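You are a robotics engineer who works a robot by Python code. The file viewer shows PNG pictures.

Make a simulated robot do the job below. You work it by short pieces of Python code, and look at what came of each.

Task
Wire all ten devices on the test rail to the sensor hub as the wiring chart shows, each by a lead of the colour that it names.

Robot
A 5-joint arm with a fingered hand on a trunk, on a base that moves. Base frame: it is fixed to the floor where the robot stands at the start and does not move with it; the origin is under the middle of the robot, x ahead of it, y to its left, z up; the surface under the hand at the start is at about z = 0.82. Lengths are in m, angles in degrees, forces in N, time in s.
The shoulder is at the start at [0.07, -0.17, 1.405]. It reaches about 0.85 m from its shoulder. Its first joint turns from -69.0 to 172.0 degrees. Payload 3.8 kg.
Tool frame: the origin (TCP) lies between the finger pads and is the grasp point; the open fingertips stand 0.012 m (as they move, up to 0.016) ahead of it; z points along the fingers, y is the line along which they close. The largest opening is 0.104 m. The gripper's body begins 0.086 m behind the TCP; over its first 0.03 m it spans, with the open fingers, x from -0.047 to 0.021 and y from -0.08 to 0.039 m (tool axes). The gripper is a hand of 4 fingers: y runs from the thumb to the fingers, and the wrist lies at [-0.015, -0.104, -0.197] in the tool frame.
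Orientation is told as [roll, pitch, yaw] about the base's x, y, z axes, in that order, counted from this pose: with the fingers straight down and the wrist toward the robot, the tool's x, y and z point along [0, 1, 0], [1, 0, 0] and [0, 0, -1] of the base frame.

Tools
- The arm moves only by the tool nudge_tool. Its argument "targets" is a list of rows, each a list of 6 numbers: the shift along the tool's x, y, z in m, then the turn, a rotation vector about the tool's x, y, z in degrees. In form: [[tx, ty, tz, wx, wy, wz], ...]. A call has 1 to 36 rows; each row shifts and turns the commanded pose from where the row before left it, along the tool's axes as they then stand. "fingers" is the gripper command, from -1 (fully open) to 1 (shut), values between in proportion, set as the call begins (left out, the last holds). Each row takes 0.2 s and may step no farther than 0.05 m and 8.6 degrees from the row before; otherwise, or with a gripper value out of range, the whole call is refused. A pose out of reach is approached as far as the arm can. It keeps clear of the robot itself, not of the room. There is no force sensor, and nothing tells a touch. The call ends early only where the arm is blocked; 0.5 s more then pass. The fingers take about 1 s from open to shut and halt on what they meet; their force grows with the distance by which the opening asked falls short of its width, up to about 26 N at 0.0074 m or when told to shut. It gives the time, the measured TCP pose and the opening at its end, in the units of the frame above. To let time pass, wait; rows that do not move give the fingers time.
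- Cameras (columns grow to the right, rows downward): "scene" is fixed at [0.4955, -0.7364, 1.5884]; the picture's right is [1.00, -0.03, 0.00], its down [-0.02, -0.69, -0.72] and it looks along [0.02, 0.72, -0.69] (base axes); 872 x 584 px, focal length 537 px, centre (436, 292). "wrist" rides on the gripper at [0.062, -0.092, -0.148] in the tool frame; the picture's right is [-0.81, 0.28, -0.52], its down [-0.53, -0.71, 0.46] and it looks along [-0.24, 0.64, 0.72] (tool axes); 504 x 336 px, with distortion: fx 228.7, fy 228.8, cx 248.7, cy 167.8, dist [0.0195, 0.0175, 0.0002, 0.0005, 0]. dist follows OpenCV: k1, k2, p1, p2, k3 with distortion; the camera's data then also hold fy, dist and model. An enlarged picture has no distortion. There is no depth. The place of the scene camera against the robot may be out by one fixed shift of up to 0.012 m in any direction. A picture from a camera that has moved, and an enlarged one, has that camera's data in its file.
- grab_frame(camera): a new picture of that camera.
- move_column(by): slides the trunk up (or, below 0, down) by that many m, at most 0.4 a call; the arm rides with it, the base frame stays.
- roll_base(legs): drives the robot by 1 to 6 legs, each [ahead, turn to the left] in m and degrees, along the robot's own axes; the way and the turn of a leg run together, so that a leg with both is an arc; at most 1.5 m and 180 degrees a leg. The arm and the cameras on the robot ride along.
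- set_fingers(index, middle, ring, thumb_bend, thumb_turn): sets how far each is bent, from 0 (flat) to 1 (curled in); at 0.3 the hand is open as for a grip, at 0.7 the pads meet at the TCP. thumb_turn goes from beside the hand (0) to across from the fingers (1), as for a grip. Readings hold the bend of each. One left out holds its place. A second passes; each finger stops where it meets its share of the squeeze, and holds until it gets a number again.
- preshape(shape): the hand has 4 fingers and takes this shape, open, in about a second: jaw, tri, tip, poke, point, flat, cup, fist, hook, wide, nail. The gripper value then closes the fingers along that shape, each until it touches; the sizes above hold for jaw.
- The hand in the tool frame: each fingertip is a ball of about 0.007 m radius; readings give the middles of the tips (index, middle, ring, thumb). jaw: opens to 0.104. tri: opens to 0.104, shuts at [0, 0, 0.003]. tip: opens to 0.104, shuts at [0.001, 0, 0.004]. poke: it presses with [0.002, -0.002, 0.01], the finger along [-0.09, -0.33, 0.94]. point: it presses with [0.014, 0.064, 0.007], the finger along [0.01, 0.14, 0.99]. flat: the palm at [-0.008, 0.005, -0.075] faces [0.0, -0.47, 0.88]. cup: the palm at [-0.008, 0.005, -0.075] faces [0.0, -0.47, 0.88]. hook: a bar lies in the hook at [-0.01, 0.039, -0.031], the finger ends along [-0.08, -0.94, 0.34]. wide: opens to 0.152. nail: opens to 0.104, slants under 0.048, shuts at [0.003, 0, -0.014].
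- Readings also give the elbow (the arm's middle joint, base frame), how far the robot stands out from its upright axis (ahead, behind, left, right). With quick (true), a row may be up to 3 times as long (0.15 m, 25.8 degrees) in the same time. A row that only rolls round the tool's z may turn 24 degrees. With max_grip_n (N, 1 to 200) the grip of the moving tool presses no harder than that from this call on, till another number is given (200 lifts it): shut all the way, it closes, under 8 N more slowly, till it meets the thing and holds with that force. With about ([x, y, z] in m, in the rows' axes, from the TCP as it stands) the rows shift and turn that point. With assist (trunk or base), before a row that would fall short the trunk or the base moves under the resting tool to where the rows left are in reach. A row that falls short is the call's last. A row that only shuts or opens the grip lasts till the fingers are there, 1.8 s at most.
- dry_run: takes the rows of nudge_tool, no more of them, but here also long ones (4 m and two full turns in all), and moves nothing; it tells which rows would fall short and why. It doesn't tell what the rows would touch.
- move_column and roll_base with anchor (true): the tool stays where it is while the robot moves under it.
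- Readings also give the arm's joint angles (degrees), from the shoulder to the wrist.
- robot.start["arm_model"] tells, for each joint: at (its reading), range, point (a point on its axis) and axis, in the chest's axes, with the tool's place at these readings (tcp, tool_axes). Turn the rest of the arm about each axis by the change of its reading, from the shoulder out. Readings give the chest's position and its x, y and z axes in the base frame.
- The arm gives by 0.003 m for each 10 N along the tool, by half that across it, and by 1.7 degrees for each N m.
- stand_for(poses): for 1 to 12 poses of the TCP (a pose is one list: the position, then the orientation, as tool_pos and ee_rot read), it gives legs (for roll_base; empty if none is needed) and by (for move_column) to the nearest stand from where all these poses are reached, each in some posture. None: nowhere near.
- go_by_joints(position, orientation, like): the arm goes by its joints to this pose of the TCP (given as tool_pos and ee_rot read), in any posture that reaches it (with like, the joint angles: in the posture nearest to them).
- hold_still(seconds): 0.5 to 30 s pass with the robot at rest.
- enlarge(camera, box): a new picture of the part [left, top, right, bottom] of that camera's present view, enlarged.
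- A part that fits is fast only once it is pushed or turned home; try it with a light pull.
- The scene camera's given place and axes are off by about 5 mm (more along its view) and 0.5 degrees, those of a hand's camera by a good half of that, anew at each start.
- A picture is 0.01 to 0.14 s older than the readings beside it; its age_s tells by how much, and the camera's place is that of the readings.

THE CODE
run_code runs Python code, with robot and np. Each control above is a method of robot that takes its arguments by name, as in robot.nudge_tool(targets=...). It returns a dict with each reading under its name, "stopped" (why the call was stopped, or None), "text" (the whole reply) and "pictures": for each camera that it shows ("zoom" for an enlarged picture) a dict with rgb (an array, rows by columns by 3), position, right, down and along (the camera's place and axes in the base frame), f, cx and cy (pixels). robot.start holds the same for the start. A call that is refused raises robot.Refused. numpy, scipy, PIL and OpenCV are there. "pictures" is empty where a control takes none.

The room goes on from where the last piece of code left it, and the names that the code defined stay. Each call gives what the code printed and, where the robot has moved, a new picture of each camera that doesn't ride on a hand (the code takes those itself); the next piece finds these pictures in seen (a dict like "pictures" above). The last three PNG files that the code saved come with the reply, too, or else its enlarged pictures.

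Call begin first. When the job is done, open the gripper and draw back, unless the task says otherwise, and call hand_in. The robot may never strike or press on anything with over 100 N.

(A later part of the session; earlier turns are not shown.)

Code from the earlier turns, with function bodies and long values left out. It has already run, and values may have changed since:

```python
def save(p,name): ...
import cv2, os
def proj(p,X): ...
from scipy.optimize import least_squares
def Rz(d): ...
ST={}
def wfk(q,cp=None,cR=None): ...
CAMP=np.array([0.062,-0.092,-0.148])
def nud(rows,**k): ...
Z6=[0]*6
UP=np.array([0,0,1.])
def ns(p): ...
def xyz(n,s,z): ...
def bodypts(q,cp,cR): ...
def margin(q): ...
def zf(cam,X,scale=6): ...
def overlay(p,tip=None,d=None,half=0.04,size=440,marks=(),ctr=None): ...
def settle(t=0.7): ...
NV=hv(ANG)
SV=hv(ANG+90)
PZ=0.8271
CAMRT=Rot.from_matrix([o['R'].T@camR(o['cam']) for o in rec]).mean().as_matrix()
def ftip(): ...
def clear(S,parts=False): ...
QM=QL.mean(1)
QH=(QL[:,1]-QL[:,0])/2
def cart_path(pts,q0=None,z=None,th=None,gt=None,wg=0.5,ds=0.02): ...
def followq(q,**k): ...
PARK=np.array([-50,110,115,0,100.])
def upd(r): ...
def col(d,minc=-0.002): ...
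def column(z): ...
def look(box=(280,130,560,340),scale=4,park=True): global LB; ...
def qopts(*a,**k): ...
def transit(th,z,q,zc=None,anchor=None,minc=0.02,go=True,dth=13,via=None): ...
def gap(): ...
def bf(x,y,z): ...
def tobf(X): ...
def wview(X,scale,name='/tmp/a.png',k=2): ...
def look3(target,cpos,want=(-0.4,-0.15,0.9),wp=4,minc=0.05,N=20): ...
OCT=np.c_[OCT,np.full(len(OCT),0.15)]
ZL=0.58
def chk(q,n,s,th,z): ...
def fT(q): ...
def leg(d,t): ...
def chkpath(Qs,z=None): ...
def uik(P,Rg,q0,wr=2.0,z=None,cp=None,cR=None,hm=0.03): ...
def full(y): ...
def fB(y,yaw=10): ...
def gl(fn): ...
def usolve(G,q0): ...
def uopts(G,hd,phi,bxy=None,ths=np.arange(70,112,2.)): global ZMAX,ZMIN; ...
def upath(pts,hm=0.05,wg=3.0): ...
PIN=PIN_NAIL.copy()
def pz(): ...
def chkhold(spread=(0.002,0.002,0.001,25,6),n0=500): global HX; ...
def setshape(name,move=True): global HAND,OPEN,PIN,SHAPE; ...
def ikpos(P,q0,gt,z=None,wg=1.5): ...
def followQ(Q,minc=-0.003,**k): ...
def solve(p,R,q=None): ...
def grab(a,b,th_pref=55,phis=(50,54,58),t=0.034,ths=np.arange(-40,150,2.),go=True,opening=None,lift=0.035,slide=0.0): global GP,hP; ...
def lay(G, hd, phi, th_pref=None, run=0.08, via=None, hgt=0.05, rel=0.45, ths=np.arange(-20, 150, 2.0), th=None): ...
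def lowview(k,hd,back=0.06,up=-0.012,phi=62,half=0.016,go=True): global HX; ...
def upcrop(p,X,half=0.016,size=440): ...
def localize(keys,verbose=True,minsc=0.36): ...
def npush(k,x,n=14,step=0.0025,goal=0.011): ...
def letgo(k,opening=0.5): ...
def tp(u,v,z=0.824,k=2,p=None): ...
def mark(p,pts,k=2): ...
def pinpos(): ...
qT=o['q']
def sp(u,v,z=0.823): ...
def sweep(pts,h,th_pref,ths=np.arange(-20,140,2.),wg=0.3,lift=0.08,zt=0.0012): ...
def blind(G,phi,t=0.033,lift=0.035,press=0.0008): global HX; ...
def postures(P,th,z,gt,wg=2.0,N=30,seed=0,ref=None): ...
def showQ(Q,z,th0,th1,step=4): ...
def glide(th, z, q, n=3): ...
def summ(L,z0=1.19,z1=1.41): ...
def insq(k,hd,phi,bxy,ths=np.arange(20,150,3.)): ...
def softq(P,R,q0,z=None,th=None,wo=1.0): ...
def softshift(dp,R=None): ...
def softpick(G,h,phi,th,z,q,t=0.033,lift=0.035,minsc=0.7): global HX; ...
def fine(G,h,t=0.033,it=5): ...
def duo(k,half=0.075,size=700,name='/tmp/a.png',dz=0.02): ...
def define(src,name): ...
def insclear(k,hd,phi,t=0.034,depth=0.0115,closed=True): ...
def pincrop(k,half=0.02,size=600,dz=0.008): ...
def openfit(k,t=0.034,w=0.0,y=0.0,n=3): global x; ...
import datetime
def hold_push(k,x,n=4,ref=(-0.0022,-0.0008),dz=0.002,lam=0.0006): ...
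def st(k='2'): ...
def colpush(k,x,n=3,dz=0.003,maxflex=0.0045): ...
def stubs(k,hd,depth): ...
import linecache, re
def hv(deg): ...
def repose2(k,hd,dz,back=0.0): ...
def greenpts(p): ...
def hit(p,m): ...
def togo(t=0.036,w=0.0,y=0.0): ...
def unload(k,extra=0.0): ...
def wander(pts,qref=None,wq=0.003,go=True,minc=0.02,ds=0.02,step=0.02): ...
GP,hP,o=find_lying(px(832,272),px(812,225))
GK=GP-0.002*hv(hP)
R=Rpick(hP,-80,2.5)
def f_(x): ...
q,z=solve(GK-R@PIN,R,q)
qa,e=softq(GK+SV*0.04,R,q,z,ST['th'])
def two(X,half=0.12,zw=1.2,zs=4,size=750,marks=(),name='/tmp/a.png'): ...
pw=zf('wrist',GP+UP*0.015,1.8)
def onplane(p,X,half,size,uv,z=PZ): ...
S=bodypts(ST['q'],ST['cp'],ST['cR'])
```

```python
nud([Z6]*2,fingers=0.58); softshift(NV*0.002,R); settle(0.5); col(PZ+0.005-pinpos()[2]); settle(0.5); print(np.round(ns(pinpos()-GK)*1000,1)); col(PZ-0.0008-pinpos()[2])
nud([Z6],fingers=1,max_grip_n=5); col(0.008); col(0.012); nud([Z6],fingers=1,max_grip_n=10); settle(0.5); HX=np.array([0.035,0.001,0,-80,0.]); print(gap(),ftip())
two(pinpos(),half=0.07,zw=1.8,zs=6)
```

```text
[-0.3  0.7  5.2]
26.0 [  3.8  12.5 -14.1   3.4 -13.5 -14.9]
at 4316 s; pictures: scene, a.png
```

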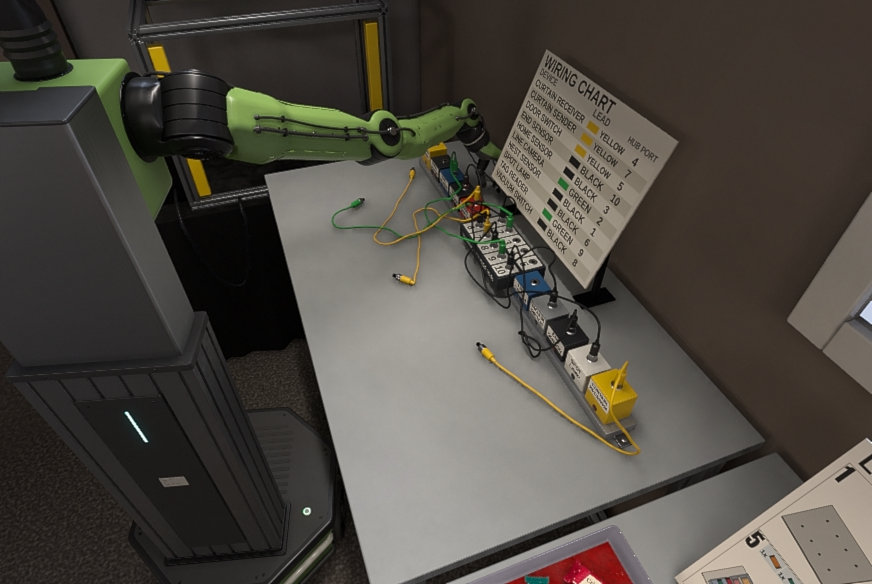

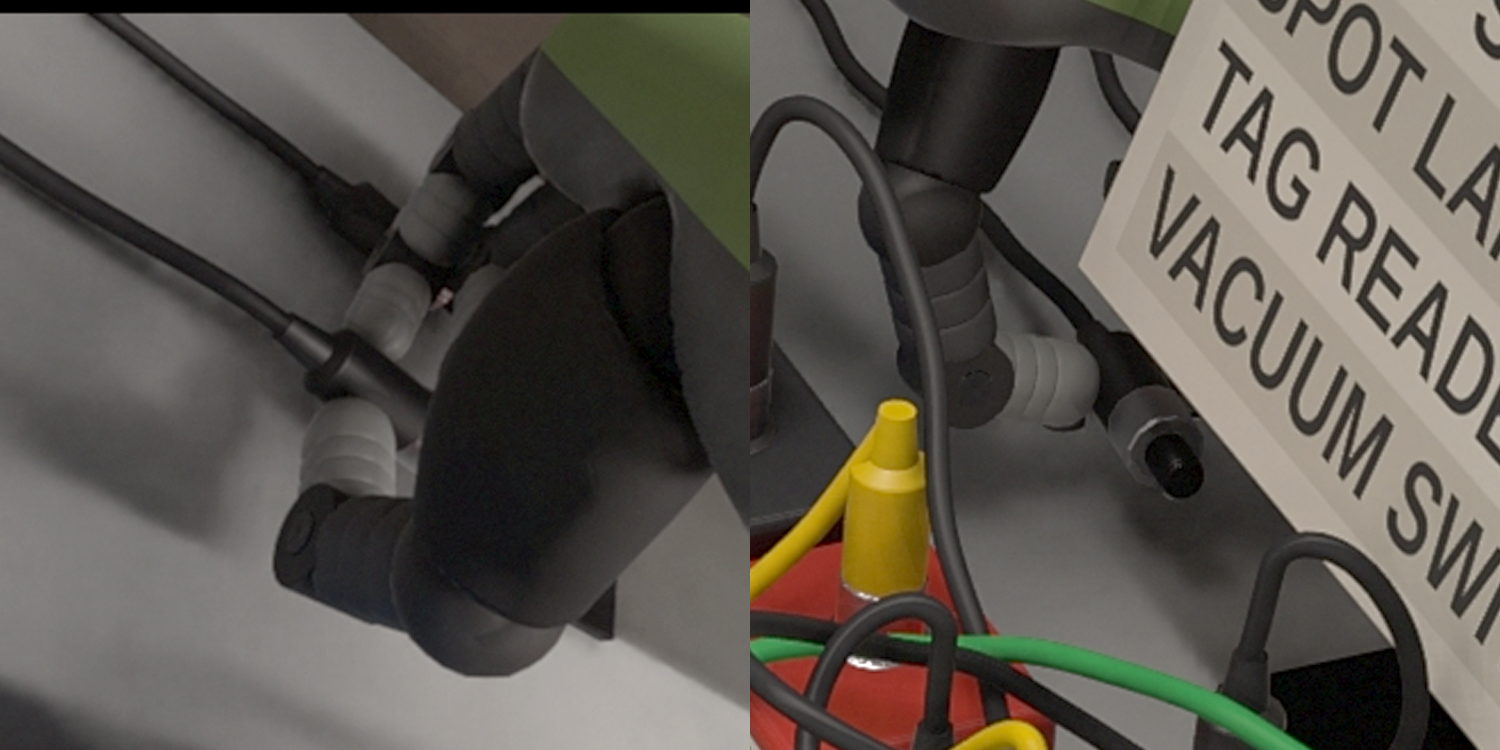

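```python
for i in range(3): softshift(SV*0.016,R)
col(0.12); nud([Z6],fingers=1,max_grip_n=14); column(1.48); settle(0.5); print(ns(pinpos()),gap(),np.round(ST['q']))
for G_ in (xyz(0.41,0.35,PZ),xyz(0.44,0.33,PZ)):
  for phi_ in (-80,-90):
    for h_ in (90,100,110):
        L=[l for l in qopts(G_,h_,phi_,np.arange(80,130,2.)) if l[1]<1.43]; print(phi_,h_,[(int(l[0]),round(margin(l[2]),1),round(l[1],2)) for l in L], np.round(L[0][2]) if L else '')
Q=wander([xyz(0.76,0.29,1.25),xyz(0.73,0.29,1.45),xyz(0.66,0.30,1.56),xyz(0.52,0.38,1.54)],qref=np.array([-60,128,91,45,43.]),wq=0.004,go=False)
```

```text
[0.7844 0.2514 1.0914] 24.7 [ 50.  44.  21. -55.  45.]
-80 90 [(106, np.float64(12.3), np.float64(1.17)), (108, np.float64(10.8), np.float64(1.19)), (110, np.float64(9.4), np.float64(1.2)), (112, np.float64(8.3), np.float64(1.22)), (114, np.float64(7.3), np.float64(1.23)), (116, np.float64(6.4), np.float64(1.24)), (118, np.float64(5.7), np.float64(1.25)), (120, np.float64(5.0), np.float64(1.26)), (122, np.float64(4.5), np.float64(1.27)), (124, np.float64(4.0), np.float64(1.28))] [-54. 116.  91.  34.  48.]
-80 100 [(108, np.float64(9.4), np.float64(1.18)), (110, np.float64(7.9), np.float64(1.2)), (112, np.float64(6.6), np.float64(1.21)), (114, np.float64(5.5), np.float64(1.22)), (116, np.float64(4.5), np.float64(1.23))] [-57. 116.  86.  41.  40.]
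-80 110 [(108, np.float64(7.5), np.float64(1.17)), (110, np.float64(5.9), np.float64(1.19)), (112, np.float64(4.5), np.float64(1.2))] [-58. 119.  83.  48.  34.]
-90 90 [(108, np.float64(8.5), np.float64(1.17)), (110, np.float64(7.0), np.float64(1.19)), (112, np.float64(5.6), np.float64(1.2)), (114, np.float64(4.5), np.float64(1.21))] [-57. 119.  83.  44.  56.]
-90 100 [(110, np.float64(4.9), np.float64(1.18))] [-61. 119.  79.  50.  48.]
-90 110 [] 
-80 90 [(104, np.float64(11.3), np.float64(1.17)), (106, np.float64(9.8), np.float64(1.19)), (108, np.float64(8.5), np.float64(1.2)), (110, np.float64(7.4), np.float64(1.22)), (112, np.float64(6.4), np.float64(1.23)), (114, np.float64(5.6), np.float64(1.24)), (116, np.float64(4.9), np.float64(1.25)), (118, np.float64(4.3), np.float64(1.26))] [-55. 116.  87.  38.  46.]
-80 100 [(106, np.float64(8.2), np.float64(1.18)), (108, np.float64(6.7), np.float64(1.2)), (110, np.float64(5.5), np.float64(1.21)), (112, np.float64(4.5), np.float64(1.22))] [-58. 116.  82.  45.  38.]
-80 110 [(106, np.float64(6.0), np.float64(1.17)), (108, np.float64(4.5), np.float64(1.19))] [-60. 119.  79.  52.  31.]
-90 90 [(106, np.float64(7.2), np.float64(1.17)), (108, np.float64(5.8), np.float64(1.19)), (110, np.float64(4.5), np.float64(1.2))] [-59. 118.  80.  48.  54.]
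-90 100 [] 
-90 110 [] 
 to [0.76 0.29 1.25] [ 60.  46.  40. -86.  39.] z [-0.1 -0.1 -1. ] x [ 0.   1.  -0.1]
 to [0.73 0.29 1.45] [  63.   51.   73. -102.   34.] z [ 0.2  0.1 -1. ] x [-0.1  1.   0.1]
 to [0.66 0.3  1.56] [  59.   52.  101. -101.   33.] z [ 0.5  0.3 -0.8] x [-0.3  1.   0.1]
 to [0.52 0.38 1.54] [ 41.  46. 125. -83.  35.] z [ 0.6  0.6 -0.6] x [-0.7  0.7  0. ]
 clear 0.067
at 4324 s; pictures: scene
```

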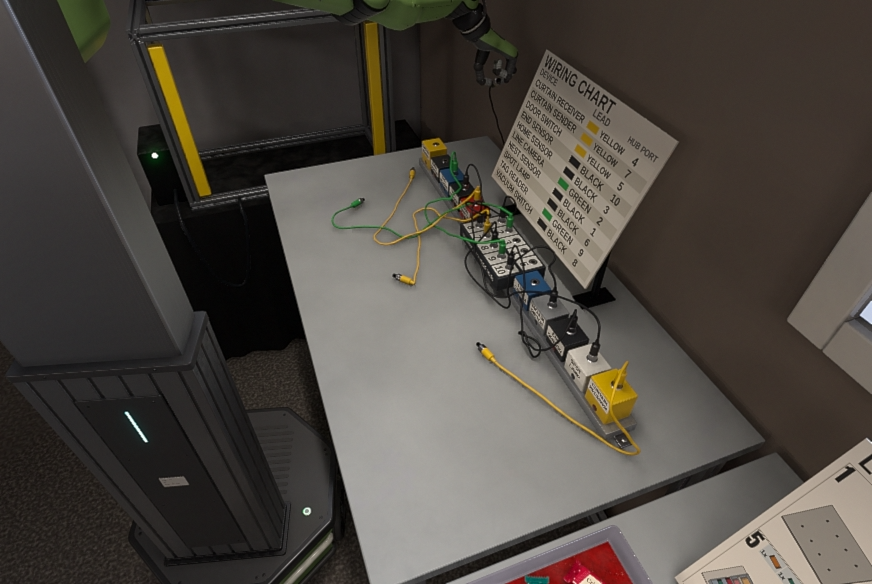

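```python
Q=wander([xyz(0.77,0.29,1.25),xyz(0.76,0.30,1.46)],step=0.015); print(gap()); look((380,0,580,230),4,park=False)
```

```text
to [0.77 0.29 1.25] [ 69.  47.  26. -80.  42.] z [-0.2  0.1 -1. ] x [0.1 1.  0. ]
 to [0.76 0.3  1.46] [ 90.  49.  35. -96.  39.] z [-0.2  0.3 -0.9] x [0.2 0.9 0.3]
 clear 0.065
9.5
at 4334 s; pictures: scene, a.png
```

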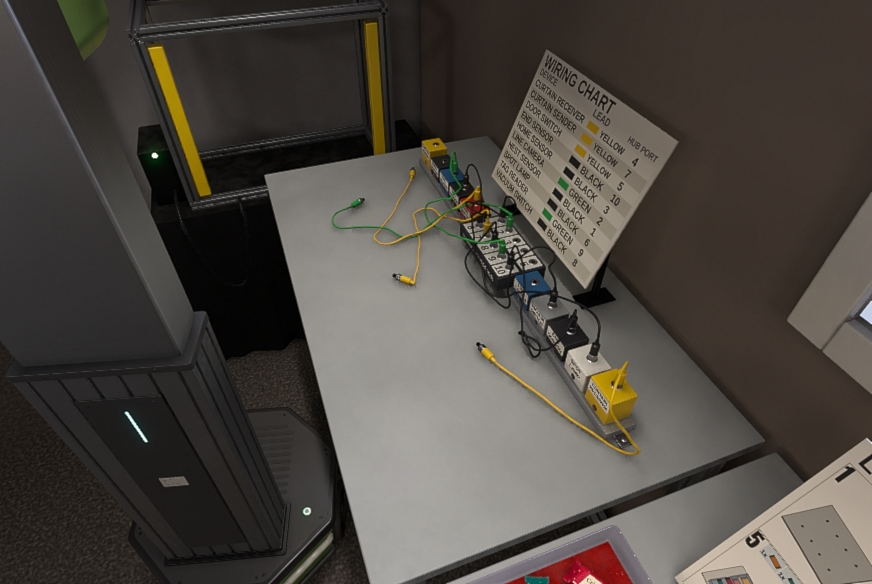

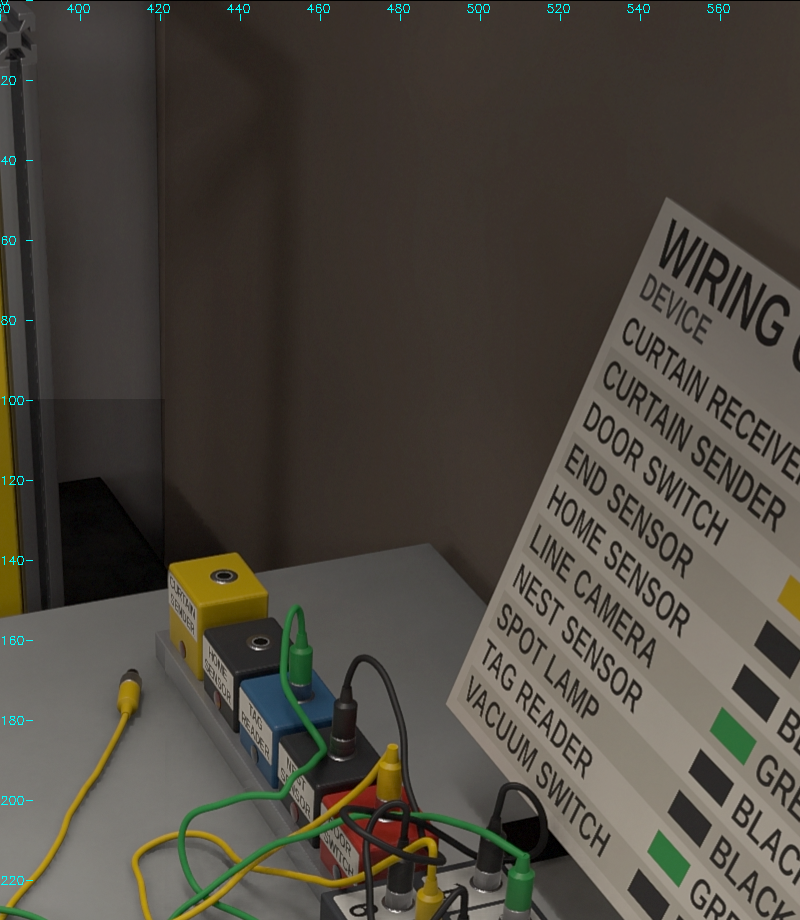

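```python
print(ST['r']['text'][:600])
r=robot.grab_frame(camera='wrist'); im=r['pictures']['wrist']['rgb']; save(cv2.resize(np.clip(255*(im/255.)**0.6,0,255).astype(np.uint8),None,fx=2.6,fy=2.6,interpolation=cv2.INTER_CUBIC),'/tmp/a.png')
```

```text
time: 4333.8
tool_pos: [0.6211, 0.5294, 1.4474]
ee_rot: [18.4, 12.9, 13.6]
opening: 0.0
shape: nail
bend: [0.77, 1.0, 1.0, 0.52, 1.0]
fingertips: [[0.0054, 0.0031, -0.0142], [-0.0078, -0.0022, -0.0586], [-0.0249, -0.0039, -0.066], [0.0034, -0.0064, -0.0146]]
joint angles: [89.7, 48.6, 0.0, 35.0, 0.0, -95.7, 39.7]
elbow: [0.4033, 0.2618, 1.5137]
trunk travel left (down, up): [-0.933, 0.007]
robot x, y, heading: [0.0024, -0.0601, 94.0]
stands out: [0.559, 0.272, 0.309, 0.724]
chest position: [0.0008, -0.0605, 1.4815]
chest axes: [[-0.0665, 0.9978, 0.0], [-0.9978, -0.0665, 0.0003], [0.0003, 0.0,
at 4334 s; pictures: a.png
```

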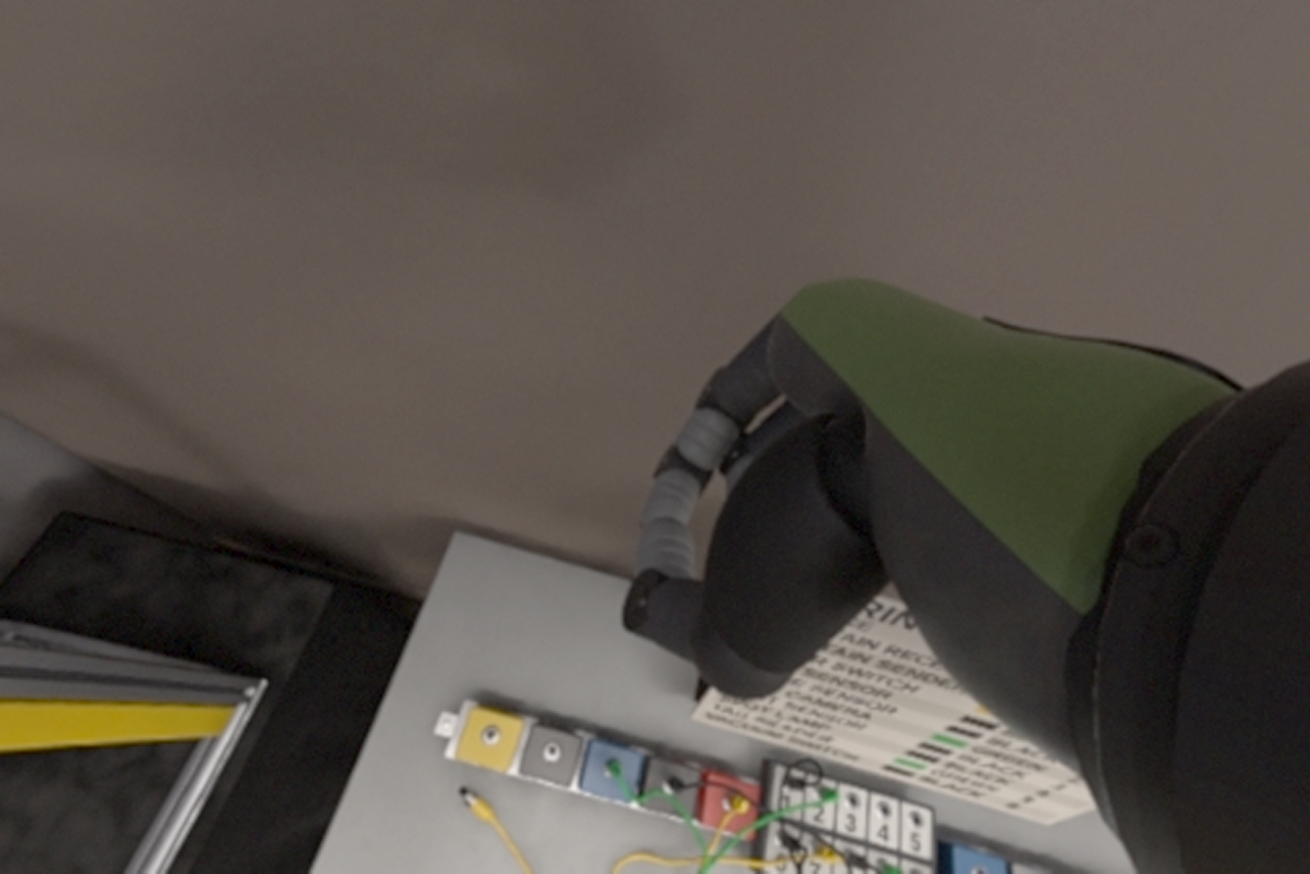

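```python
Q=wander([xyz(0.70,0.42,1.25)],step=0.02)
def wpic(name='/tmp/a.png',g=0.6,k=2.6):
    r=robot.grab_frame(camera='wrist'); p=r['pictures']['wrist']; save(cv2.resize(np.clip(255*(p['rgb']/255.)**g,0,255).astype(np.uint8),None,fx=k,fy=k,interpolation=cv2.INTER_CUBIC),name); return p
p=wpic()
```

```text
 to [0.7  0.42 1.25] [ 70.  35.  28. -76.  43.] z [-0.2  0.1 -1. ] x [-0.1  1.   0.1]
 clear 0.109
at 4339 s; pictures: scene, a.png
```

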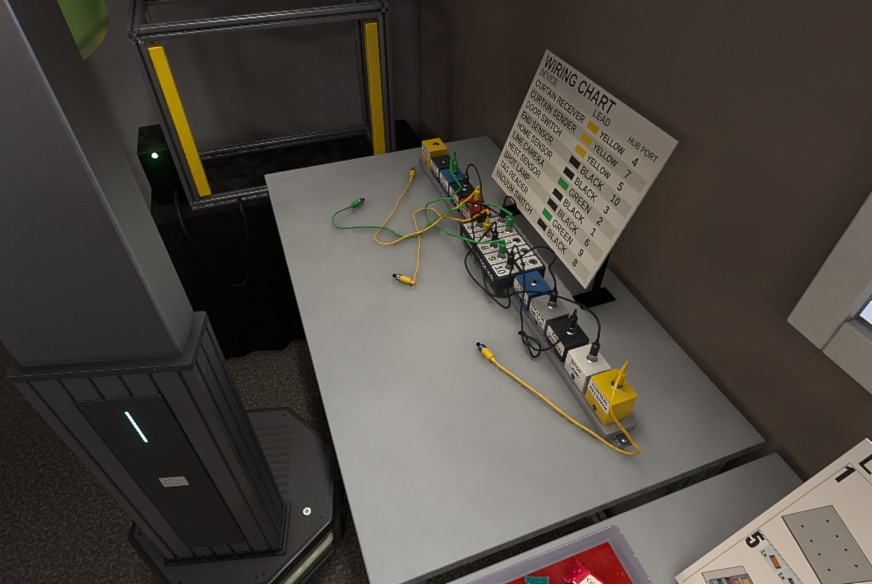

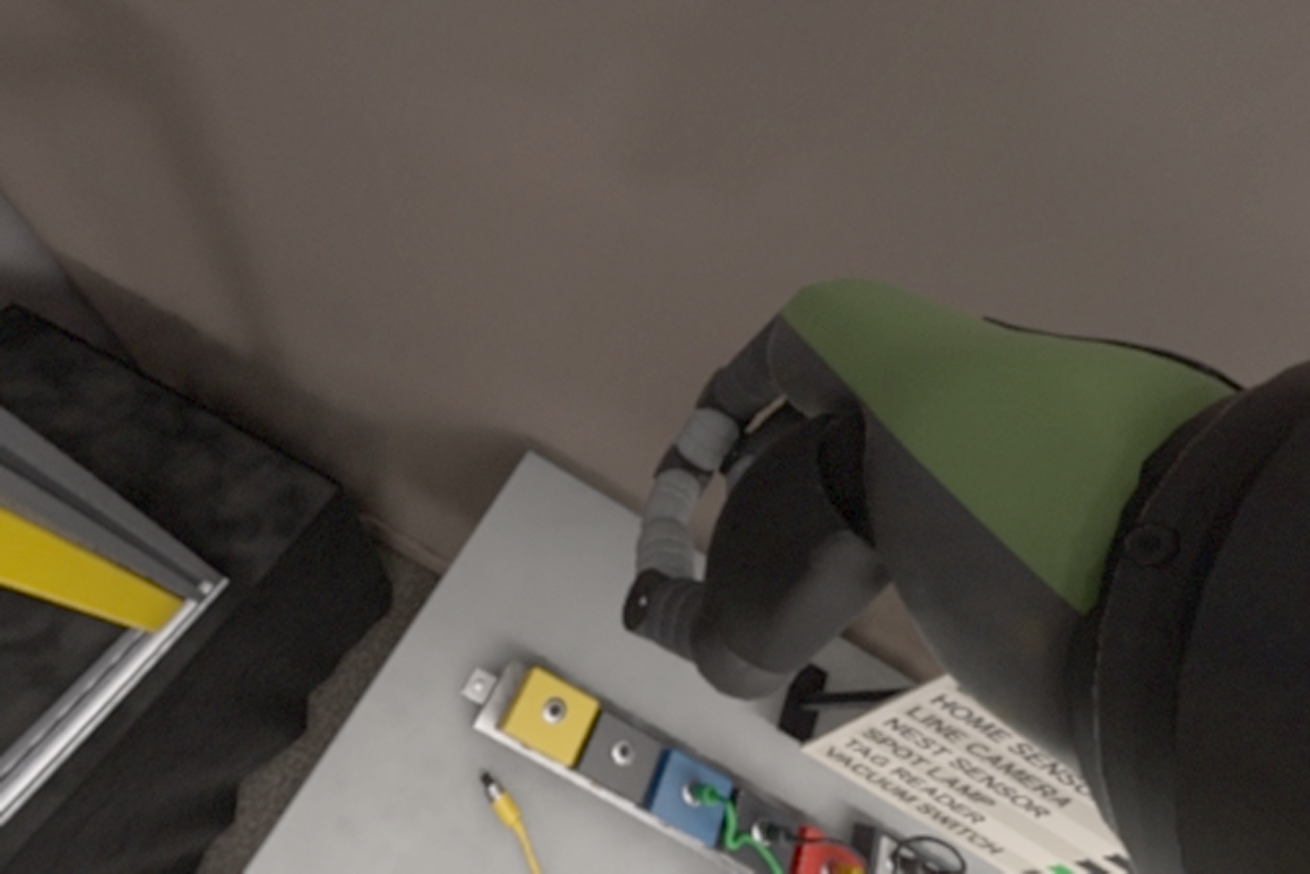

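```python
def aim(T,C,want=(-0.42,-0.12,0.9),wp=10,minc=0.04,go=True):
    want=np.array(want)/np.linalg.norm(want); q=ST['q'].copy(); p,R=wfk(q); C0=p+R@CAMP; d0=R@(CAMRT@want); T0=C0+d0*np.linalg.norm(T-C); Q=[]
    for t in np.linspace(0,1,17)[1:]:
        qp=q.copy(); Ct=C0+(C-C0)*t; Tt=T0+(T-T0)*t
        def f(x):
            p,R=wfk(x); c=p+R@CAMP; d=R.T@(Tt-c); d/=np.linalg.norm(d); cl=clear(bodypts(x,ST['cp'],ST['cR']))
            return np.r_[(c-Ct)*wp,(d-CAMRT@want)*3,(x-qp)*0.004,np.maximum(np.abs(x-QM)-(QH-6),0)*0.2,np.maximum(minc+0.015-cl,0)*60]
        q=least_squares(f,qp,method='lm').x; Q.append(q)
    c=min(clear(bodypts(x,ST['cp'],ST['cR'])).min() for x in Q); p,R=wfk(q); print('cam',np.round(ns(p+R@CAMP),3),'tool',np.round(ns(p),3),np.round(q),'clear %.3f'%c); assert c>minc
    if go: followQ(Q,step=0.02,astep=6); settle(0.5)
aim(xyz(0.88,0.15,0.82),xyz(0.80,0.42,1.25)); p=wpic()
```

```text
cam [0.728 0.336 1.275] tool [0.682 0.275 1.106] [ 57.  39.  24. -96. 116.] clear 0.141
at 4345 s; pictures: scene, a.png
```

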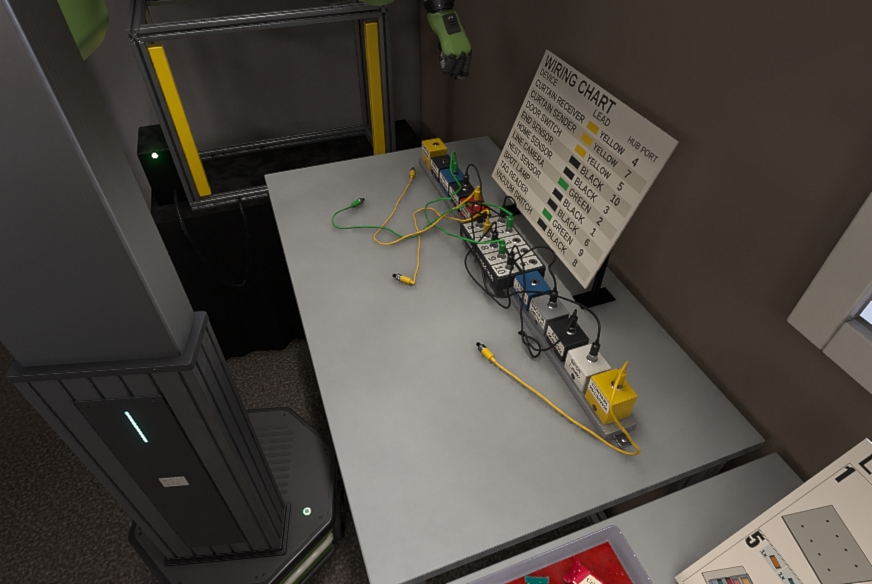

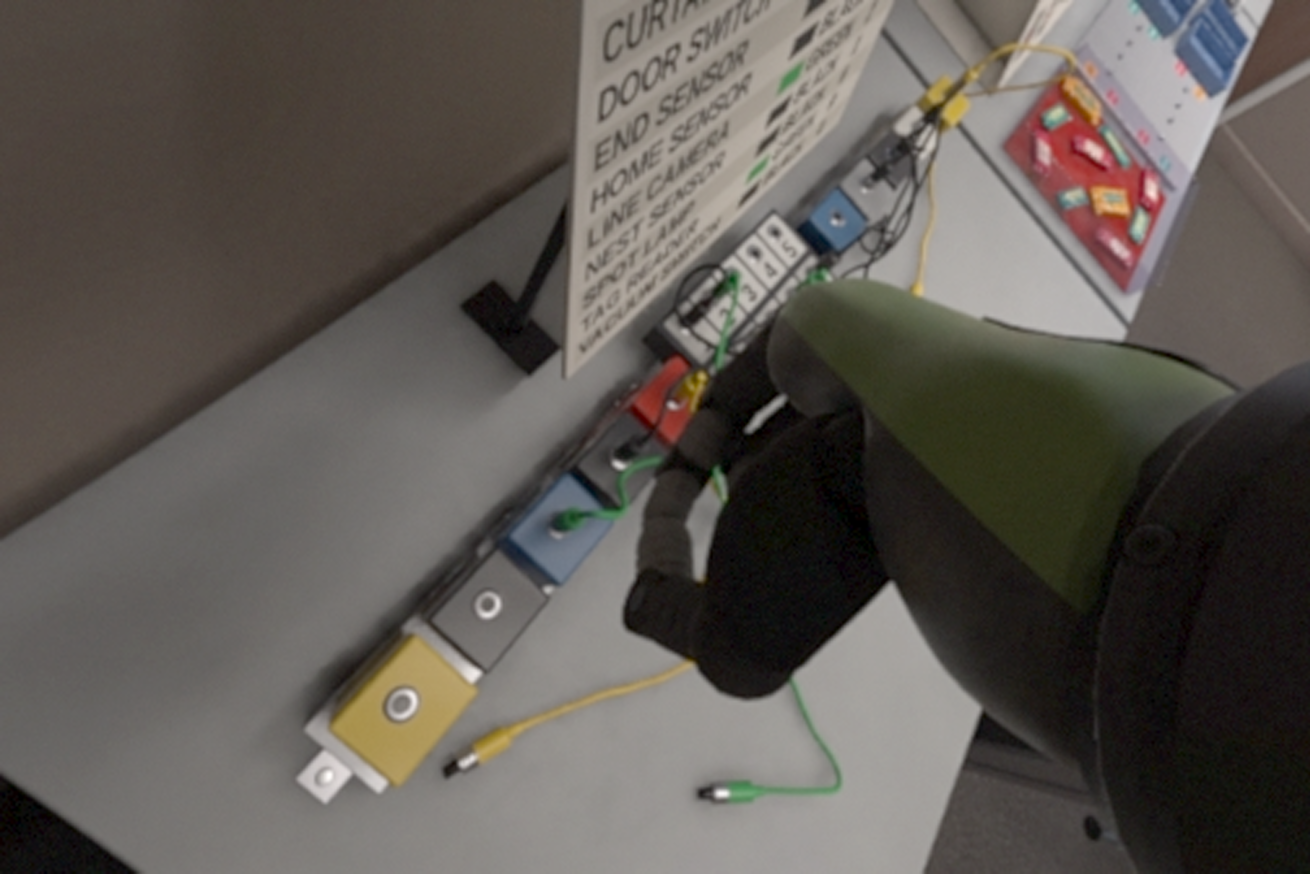

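```python
srcs={int(k[4:]):''.join(v[2]) for k,v in linecache.cache.items() if len(v)==4 and k.startswith('code') and k[4:].isdigit()}
for k in sorted(srcs):
    s=srcs[k]; ds=re.findall(r'^def (\w+)\(',s,re.M)
    if ds or 'roll_base' in s: print(k,ds,'ROLL' if 'roll_base' in s else '',end='; ')
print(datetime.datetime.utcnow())
```

```text
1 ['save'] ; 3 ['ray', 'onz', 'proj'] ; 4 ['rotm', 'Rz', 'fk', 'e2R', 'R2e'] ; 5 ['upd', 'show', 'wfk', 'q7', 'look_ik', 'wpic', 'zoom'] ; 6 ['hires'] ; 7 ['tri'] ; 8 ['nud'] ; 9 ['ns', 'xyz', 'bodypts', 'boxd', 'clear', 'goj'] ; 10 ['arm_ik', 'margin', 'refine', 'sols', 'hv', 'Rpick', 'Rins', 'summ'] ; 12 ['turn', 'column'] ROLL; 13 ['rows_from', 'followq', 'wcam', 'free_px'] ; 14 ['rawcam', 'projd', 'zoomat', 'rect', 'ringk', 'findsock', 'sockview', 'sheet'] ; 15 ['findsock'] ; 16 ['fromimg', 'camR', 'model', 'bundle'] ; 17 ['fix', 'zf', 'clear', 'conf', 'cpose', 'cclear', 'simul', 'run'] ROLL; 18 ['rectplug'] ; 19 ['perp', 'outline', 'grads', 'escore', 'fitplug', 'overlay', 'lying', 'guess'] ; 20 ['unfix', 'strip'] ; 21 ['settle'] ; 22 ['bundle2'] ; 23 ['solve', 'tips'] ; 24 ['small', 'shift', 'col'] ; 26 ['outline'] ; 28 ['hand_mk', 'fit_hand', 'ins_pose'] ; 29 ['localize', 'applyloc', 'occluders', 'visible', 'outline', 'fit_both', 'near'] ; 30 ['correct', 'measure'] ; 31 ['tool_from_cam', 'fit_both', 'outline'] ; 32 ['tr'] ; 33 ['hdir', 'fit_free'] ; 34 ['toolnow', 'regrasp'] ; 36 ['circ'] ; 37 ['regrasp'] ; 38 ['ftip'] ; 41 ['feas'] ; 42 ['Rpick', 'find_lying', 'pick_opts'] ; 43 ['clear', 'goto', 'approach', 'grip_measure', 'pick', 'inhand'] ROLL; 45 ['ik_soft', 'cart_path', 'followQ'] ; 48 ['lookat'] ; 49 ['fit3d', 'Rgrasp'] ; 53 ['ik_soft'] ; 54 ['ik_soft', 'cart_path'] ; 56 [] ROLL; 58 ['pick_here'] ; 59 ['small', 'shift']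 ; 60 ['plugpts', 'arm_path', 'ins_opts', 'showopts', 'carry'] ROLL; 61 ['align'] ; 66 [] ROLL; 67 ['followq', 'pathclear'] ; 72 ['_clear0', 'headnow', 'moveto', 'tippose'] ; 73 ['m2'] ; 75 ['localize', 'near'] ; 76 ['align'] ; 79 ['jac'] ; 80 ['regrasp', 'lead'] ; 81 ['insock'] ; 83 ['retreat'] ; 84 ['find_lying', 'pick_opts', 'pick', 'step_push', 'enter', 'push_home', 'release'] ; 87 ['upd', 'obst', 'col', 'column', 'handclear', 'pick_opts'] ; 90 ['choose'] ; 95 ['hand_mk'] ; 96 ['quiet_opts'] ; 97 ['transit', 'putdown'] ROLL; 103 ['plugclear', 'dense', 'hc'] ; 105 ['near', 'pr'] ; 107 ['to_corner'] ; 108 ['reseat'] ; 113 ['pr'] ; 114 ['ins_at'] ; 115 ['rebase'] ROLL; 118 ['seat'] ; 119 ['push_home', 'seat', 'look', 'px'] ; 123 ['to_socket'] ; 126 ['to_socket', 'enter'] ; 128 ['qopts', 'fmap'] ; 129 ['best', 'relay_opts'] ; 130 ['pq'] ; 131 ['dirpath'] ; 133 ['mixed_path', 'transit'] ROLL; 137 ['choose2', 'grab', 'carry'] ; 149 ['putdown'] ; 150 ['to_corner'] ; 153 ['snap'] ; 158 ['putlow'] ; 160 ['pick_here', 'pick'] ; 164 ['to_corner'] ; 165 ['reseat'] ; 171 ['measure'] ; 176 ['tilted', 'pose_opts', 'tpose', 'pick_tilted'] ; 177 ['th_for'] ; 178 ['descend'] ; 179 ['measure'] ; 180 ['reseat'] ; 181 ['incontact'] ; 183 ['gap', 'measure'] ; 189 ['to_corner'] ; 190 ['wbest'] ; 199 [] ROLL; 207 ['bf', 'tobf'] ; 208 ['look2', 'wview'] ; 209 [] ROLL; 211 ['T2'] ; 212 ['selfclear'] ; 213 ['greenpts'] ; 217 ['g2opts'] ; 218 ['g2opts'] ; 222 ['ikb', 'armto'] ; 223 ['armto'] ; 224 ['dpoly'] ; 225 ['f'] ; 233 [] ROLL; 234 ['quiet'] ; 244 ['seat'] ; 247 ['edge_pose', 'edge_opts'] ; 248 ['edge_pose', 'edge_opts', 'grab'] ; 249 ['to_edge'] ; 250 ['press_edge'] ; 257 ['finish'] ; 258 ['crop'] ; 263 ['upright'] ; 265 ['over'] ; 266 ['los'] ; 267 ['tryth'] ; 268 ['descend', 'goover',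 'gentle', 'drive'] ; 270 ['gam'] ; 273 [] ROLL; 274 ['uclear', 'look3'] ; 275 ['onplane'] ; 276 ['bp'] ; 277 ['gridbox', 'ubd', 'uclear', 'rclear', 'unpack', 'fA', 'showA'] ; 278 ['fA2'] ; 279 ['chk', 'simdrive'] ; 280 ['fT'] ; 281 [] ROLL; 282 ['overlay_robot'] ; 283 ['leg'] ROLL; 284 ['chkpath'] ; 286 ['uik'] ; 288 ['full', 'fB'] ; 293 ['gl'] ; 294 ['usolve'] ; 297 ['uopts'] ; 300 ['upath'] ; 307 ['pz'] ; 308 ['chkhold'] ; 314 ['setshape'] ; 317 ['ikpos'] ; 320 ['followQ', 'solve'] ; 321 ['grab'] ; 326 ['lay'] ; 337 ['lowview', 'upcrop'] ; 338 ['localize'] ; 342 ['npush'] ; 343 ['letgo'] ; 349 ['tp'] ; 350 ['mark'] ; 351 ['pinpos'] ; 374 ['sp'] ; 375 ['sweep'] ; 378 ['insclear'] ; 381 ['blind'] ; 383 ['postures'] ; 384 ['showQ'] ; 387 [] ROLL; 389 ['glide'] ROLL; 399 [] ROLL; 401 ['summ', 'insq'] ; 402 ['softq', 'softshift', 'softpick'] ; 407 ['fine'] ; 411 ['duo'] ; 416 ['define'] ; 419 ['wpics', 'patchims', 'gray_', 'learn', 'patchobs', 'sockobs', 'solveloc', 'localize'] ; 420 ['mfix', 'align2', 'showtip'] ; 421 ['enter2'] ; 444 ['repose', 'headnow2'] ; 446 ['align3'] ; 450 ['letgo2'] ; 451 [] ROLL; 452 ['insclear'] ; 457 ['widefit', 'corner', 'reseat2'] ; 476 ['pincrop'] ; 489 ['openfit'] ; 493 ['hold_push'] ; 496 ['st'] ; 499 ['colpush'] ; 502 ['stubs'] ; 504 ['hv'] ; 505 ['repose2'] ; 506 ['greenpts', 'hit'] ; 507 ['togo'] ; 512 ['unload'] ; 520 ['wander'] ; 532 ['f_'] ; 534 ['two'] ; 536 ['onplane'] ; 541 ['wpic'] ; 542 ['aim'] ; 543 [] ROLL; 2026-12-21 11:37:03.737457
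at 4345 s; pictures: none, as the robot has not moved
```

```python
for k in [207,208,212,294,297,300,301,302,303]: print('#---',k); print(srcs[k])
print(qT,ZL,OCT,ST['th'],ns(ST['cp']))
```

```text
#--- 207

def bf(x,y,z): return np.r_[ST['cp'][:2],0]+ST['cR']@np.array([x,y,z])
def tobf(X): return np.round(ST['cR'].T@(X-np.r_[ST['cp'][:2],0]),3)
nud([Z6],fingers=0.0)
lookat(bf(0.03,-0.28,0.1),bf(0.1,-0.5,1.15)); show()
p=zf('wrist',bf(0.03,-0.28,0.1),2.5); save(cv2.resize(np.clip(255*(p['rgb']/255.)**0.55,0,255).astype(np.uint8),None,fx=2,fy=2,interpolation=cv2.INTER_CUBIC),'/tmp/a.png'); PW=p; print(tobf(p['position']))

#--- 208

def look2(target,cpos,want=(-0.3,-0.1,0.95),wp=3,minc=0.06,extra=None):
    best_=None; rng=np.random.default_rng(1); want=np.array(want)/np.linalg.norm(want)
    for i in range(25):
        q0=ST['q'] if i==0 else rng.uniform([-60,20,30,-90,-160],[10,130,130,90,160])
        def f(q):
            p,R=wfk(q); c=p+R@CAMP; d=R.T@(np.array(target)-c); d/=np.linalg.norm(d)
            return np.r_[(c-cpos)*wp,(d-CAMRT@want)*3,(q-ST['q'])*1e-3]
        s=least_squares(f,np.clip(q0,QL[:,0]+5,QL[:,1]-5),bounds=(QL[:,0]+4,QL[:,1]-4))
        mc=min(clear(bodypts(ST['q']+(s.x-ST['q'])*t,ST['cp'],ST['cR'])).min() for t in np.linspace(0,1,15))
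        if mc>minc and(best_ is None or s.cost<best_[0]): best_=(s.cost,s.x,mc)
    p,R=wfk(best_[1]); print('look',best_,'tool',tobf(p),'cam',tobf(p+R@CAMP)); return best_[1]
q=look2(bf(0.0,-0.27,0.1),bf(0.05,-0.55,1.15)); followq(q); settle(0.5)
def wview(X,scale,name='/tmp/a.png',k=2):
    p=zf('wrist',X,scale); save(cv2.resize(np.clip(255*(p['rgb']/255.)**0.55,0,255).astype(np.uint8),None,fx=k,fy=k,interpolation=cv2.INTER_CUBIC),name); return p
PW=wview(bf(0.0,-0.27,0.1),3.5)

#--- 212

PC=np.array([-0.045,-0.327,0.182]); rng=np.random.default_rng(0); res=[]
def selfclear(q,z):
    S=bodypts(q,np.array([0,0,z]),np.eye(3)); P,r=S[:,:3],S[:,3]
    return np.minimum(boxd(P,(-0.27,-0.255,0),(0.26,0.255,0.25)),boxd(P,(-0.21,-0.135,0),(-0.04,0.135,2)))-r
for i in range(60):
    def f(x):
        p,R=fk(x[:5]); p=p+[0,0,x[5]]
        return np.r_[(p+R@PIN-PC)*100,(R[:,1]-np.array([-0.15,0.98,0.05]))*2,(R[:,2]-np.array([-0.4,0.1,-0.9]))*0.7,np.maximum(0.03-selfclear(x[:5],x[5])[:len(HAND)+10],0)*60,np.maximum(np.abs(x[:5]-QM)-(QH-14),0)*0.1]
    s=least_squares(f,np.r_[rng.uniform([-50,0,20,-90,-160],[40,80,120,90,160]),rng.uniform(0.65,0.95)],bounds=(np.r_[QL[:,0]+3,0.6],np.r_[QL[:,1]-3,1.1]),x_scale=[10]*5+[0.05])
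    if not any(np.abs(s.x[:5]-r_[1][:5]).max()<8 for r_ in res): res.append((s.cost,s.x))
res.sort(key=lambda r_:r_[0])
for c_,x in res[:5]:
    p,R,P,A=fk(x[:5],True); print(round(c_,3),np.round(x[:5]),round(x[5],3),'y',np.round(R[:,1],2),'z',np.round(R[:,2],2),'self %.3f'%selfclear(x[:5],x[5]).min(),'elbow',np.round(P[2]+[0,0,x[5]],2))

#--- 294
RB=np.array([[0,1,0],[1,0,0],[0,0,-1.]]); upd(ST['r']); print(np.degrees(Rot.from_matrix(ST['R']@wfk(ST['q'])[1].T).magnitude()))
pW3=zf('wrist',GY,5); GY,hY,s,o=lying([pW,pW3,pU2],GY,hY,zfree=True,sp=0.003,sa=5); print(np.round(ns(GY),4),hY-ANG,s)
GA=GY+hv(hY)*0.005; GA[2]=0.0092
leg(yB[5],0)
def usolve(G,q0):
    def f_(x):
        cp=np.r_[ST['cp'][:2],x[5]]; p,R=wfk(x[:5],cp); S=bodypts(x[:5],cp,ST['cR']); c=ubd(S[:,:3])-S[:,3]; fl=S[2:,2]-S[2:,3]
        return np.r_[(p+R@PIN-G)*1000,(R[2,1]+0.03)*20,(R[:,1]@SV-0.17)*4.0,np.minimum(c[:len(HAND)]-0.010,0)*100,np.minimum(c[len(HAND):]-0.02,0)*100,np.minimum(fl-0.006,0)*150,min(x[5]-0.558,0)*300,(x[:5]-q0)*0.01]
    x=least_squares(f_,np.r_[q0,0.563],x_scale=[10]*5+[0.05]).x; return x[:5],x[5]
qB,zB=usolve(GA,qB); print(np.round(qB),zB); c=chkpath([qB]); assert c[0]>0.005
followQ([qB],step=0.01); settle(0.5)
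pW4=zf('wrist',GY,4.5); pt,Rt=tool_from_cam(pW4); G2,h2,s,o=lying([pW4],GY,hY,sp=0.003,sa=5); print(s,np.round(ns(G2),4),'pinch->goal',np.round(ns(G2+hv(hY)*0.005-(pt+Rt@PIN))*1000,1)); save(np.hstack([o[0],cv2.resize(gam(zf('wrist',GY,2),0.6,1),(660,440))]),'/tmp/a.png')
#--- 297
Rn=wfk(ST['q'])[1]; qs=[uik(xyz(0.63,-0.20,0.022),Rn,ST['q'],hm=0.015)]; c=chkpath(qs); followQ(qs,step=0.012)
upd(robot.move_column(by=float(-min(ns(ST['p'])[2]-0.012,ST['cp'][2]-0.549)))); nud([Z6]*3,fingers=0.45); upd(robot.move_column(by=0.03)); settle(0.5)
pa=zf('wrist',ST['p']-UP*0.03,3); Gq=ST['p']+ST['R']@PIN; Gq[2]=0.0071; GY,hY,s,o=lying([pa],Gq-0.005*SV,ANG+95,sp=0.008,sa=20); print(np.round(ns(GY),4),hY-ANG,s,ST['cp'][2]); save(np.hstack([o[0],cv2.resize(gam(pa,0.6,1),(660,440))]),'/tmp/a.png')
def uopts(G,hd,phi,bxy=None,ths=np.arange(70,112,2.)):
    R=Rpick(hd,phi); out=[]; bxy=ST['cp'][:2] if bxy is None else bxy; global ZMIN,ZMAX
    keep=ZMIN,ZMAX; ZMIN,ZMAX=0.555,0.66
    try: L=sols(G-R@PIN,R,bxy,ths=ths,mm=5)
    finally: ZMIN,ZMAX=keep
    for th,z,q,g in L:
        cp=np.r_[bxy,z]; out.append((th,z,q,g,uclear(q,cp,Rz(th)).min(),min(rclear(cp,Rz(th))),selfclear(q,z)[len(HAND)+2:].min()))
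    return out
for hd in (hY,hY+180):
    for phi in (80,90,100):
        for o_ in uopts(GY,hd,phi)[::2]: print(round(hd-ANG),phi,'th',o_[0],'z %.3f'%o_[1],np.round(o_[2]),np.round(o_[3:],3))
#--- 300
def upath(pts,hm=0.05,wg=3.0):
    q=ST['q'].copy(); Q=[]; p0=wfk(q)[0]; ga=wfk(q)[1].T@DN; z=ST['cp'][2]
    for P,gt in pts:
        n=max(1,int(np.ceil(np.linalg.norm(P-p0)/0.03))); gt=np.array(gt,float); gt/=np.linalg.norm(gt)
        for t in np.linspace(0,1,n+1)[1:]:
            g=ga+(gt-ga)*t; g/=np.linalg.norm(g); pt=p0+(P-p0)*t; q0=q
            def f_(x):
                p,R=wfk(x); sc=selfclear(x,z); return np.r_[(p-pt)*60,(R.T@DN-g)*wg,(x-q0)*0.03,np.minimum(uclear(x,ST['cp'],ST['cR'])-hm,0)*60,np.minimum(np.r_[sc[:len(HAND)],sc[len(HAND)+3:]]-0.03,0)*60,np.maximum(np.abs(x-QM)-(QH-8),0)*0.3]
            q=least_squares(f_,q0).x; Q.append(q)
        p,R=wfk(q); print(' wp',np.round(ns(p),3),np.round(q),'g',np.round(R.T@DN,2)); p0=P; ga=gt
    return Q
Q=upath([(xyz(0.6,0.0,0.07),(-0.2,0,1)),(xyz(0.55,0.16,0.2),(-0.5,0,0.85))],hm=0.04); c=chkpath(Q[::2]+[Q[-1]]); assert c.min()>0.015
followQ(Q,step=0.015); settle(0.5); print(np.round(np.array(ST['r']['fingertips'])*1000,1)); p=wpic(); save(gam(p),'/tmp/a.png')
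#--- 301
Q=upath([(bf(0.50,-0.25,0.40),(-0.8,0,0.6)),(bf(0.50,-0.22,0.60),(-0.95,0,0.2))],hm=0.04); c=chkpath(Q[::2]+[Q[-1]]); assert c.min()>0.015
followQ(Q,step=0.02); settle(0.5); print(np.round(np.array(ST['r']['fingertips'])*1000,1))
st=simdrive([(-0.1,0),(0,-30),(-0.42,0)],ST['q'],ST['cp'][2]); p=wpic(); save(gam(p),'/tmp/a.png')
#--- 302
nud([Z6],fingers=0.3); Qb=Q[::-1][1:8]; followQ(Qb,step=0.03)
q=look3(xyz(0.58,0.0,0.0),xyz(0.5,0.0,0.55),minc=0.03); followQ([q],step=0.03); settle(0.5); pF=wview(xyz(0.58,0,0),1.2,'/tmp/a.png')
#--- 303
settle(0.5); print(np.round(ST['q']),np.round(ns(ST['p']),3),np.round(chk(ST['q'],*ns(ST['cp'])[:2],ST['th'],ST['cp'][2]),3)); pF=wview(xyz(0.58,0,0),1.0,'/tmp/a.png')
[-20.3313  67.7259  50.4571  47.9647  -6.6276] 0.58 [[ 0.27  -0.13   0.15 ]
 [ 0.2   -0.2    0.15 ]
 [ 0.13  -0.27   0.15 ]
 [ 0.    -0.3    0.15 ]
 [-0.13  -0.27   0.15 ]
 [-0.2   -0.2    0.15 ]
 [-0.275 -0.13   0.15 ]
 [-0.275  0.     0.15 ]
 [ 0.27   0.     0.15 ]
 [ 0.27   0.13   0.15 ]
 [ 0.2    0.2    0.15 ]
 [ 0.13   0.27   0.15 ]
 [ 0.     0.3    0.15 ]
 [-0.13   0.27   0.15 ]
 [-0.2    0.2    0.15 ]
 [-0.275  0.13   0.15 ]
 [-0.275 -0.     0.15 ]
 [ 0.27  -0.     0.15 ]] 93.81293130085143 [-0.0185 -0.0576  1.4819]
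at 4345 s; pictures: none, as the robot has not moved
```

```python
nud([Z6],fingers=0.4)
Q=wander([xyz(0.50,0.22,1.15)]); transit(ST['th'],1.48,np.array(PARK,float),zc=1.48)
print(np.round(ST['q']),tobf(ST['p']))
for t_ in (60,30.5):
    c_=min(clear(bodypts(ST['q'],ST['cp'],Rz(u))).min() for u in np.linspace(ST['th'],t_,8)); print(t_,c_); assert c_>0.04; leg(0,t_-ST['th'])
leg(-0.35,0)
Q=cart_path([bf(0.3,-0.35,0.98)]); followQ(Q,step=0.04,astep=7); print(np.round(ST['q']),np.round(ns(ST['p']),3),ST['r']['stands out'])
print([np.round(chk(ST['q'],*ns(ST['cp'])[:2],ST['th'],z_)[:4],2).tolist() for z_ in np.linspace(1.48,0.95,5)])
```

```text
to [0.519 0.234 1.132] [  64.   31.    7. -111.  -32.] z [-0.3 -0.9 -0.3] x [-0.9  0.3  0.1]
 clear 0.156
 transit: zc 1.480 turns 0 clear 0.210 far 0.00 n 0.38..0.52 s 0.22..0.30 z 1.10..1.13
Traceback (most recent call last):
  File "code549", line 2, in <module>
    Q=wander([xyz(0.50,0.22,1.15)]); transit(ST['th'],1.48,np.array(PARK,float),zc=1.48)
                                     ~~~~~~~^^^^^^^^^^^^^^^^^^^^^^^^^^^^^^^^^^^^^^^^^^^^
  File "code133", line 24, in transit
    elif len(v): followQ(v,step=0.025,astep=6)
                 ~~~~~~~^^^^^^^^^^^^^^^^^^^^^^
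  File "code320", line 4, in followQ
    bad=(c<minc)&(c<c0-0.001); assert not bad.any(),('path would touch',np.where(bad)[0],c[bad])
                                      ^^^^^^^^^^^^^
AssertionError: ('path would touch', array([0, 2, 3, 4]), array([-0.0076, -0.0133, -0.0126, -0.0054]))
at 4355 s; pictures: scene
```

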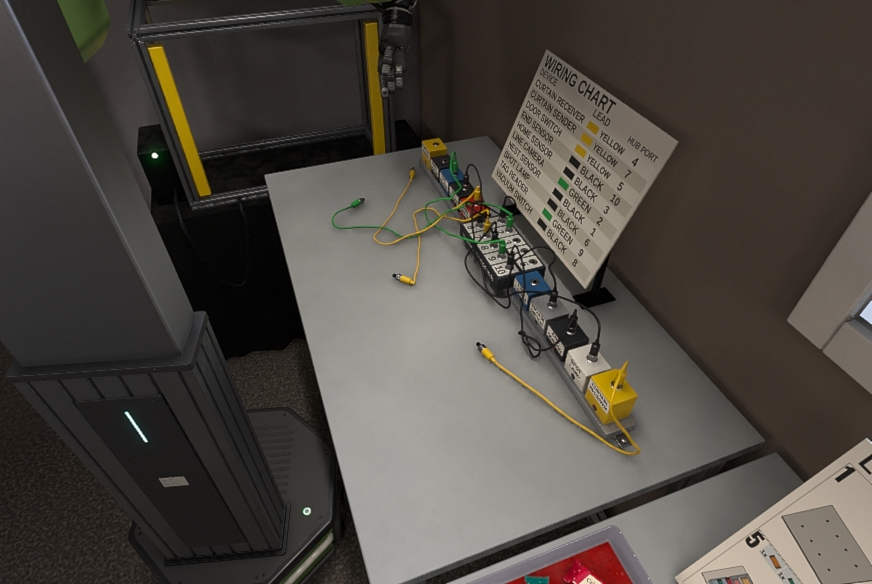

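```python
def jpath(Qs,minc=0.06,step=0.035):
    Qs=[np.array(x,float) for x in Qs]; A=[ST['q']]+Qs
    P=np.array([ns(wfk(a+(b-a)*t)[0]) for a,b in zip(A[:-1],A[1:]) for t in np.linspace(0,1,12)])
    c=min(clear(bodypts(a+(b-a)*t,ST['cp'],ST['cR'])).min() for a,b in zip(A[:-1],A[1:]) for t in np.linspace(0,1,12)); print(' jpath clear %.3f'%c,np.round(P.min(0),2),np.round(P.max(0),2)); assert c>minc and P[:,1].max()<0.55
    for q_ in Qs: followq(q_,minc=minc-0.02)
jpath([[15,45,85,-90,20],[-30,80,115,-40,70],PARK])
print(np.round(ST['q']),tobf(ST['p']))
for t_ in (60,30.5):
    c_=min(clear(bodypts(ST['q'],ST['cp'],Rz(u))).min() for u in np.linspace(ST['th'],t_,8)); print(t_,c_); assert c_>0.04; leg(0,t_-ST['th'])
leg(-0.35,0); print(np.round(ns(ST['p']),3),ST['r']['stands out'])
print([np.round(chk(ST['q'],*ns(ST['cp'])[:2],ST['th'],z_)[:4],2).tolist() for z_ in np.linspace(1.48,0.95,5)])
```

```text
jpath clear 0.139 [0.38 0.2  1.08] [0.69 0.29 1.16]
[-50. 110. 115.   1.  99.] [ 0.396 -0.308  1.114]
60 0.2608525046690572
base [-0.019 -0.057  1.48 ] 58.4
30.5 0.25836204532273915
base [-0.019 -0.058  1.481] 30.3
base [-0.362 -0.129  1.481] 30.4
[ 0.089 -0.349  1.116] [0.459, 0.272, 0.309, 0.564]
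[[0.33, 1.12, 0.36, 0.72], [0.21, 0.99, 0.36, 0.62], [0.12, 0.86, 0.36, 0.54], [0.08, 0.72, 0.36, 0.48], [0.13, 0.59, 0.36, 0.45]]
at 4371 s; pictures: scene
```

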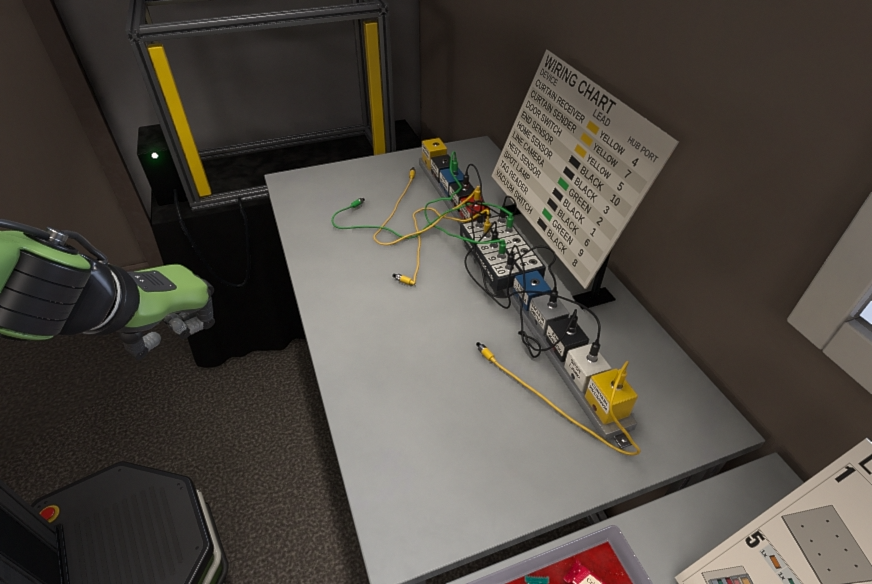

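```python
upd(robot.move_column(by=-0.35)); upd(robot.move_column(by=-0.3)); print(ST['cp'][2])
T=xyz(0.86,0.22,0.10); q=look3(T,xyz(0.10,-0.05,0.45)); followQ([q],step=0.04,astep=7); settle(0.5)
pU1=wview(T,1.0,'/tmp/a.png',k=2.6); pU2=wview(T,3,'/tmp/b.png',k=2.6)
```

```text
0.8308
look (np.float64(0.011297959730329432), array([  3.1686, -19.    ,  70.5634, -18.8955, 100.2084]), np.float64(0.09083659381682034)) cam [ 0.1   -0.057  0.449]
at 4386 s; pictures: scene, a.png, b.png
```

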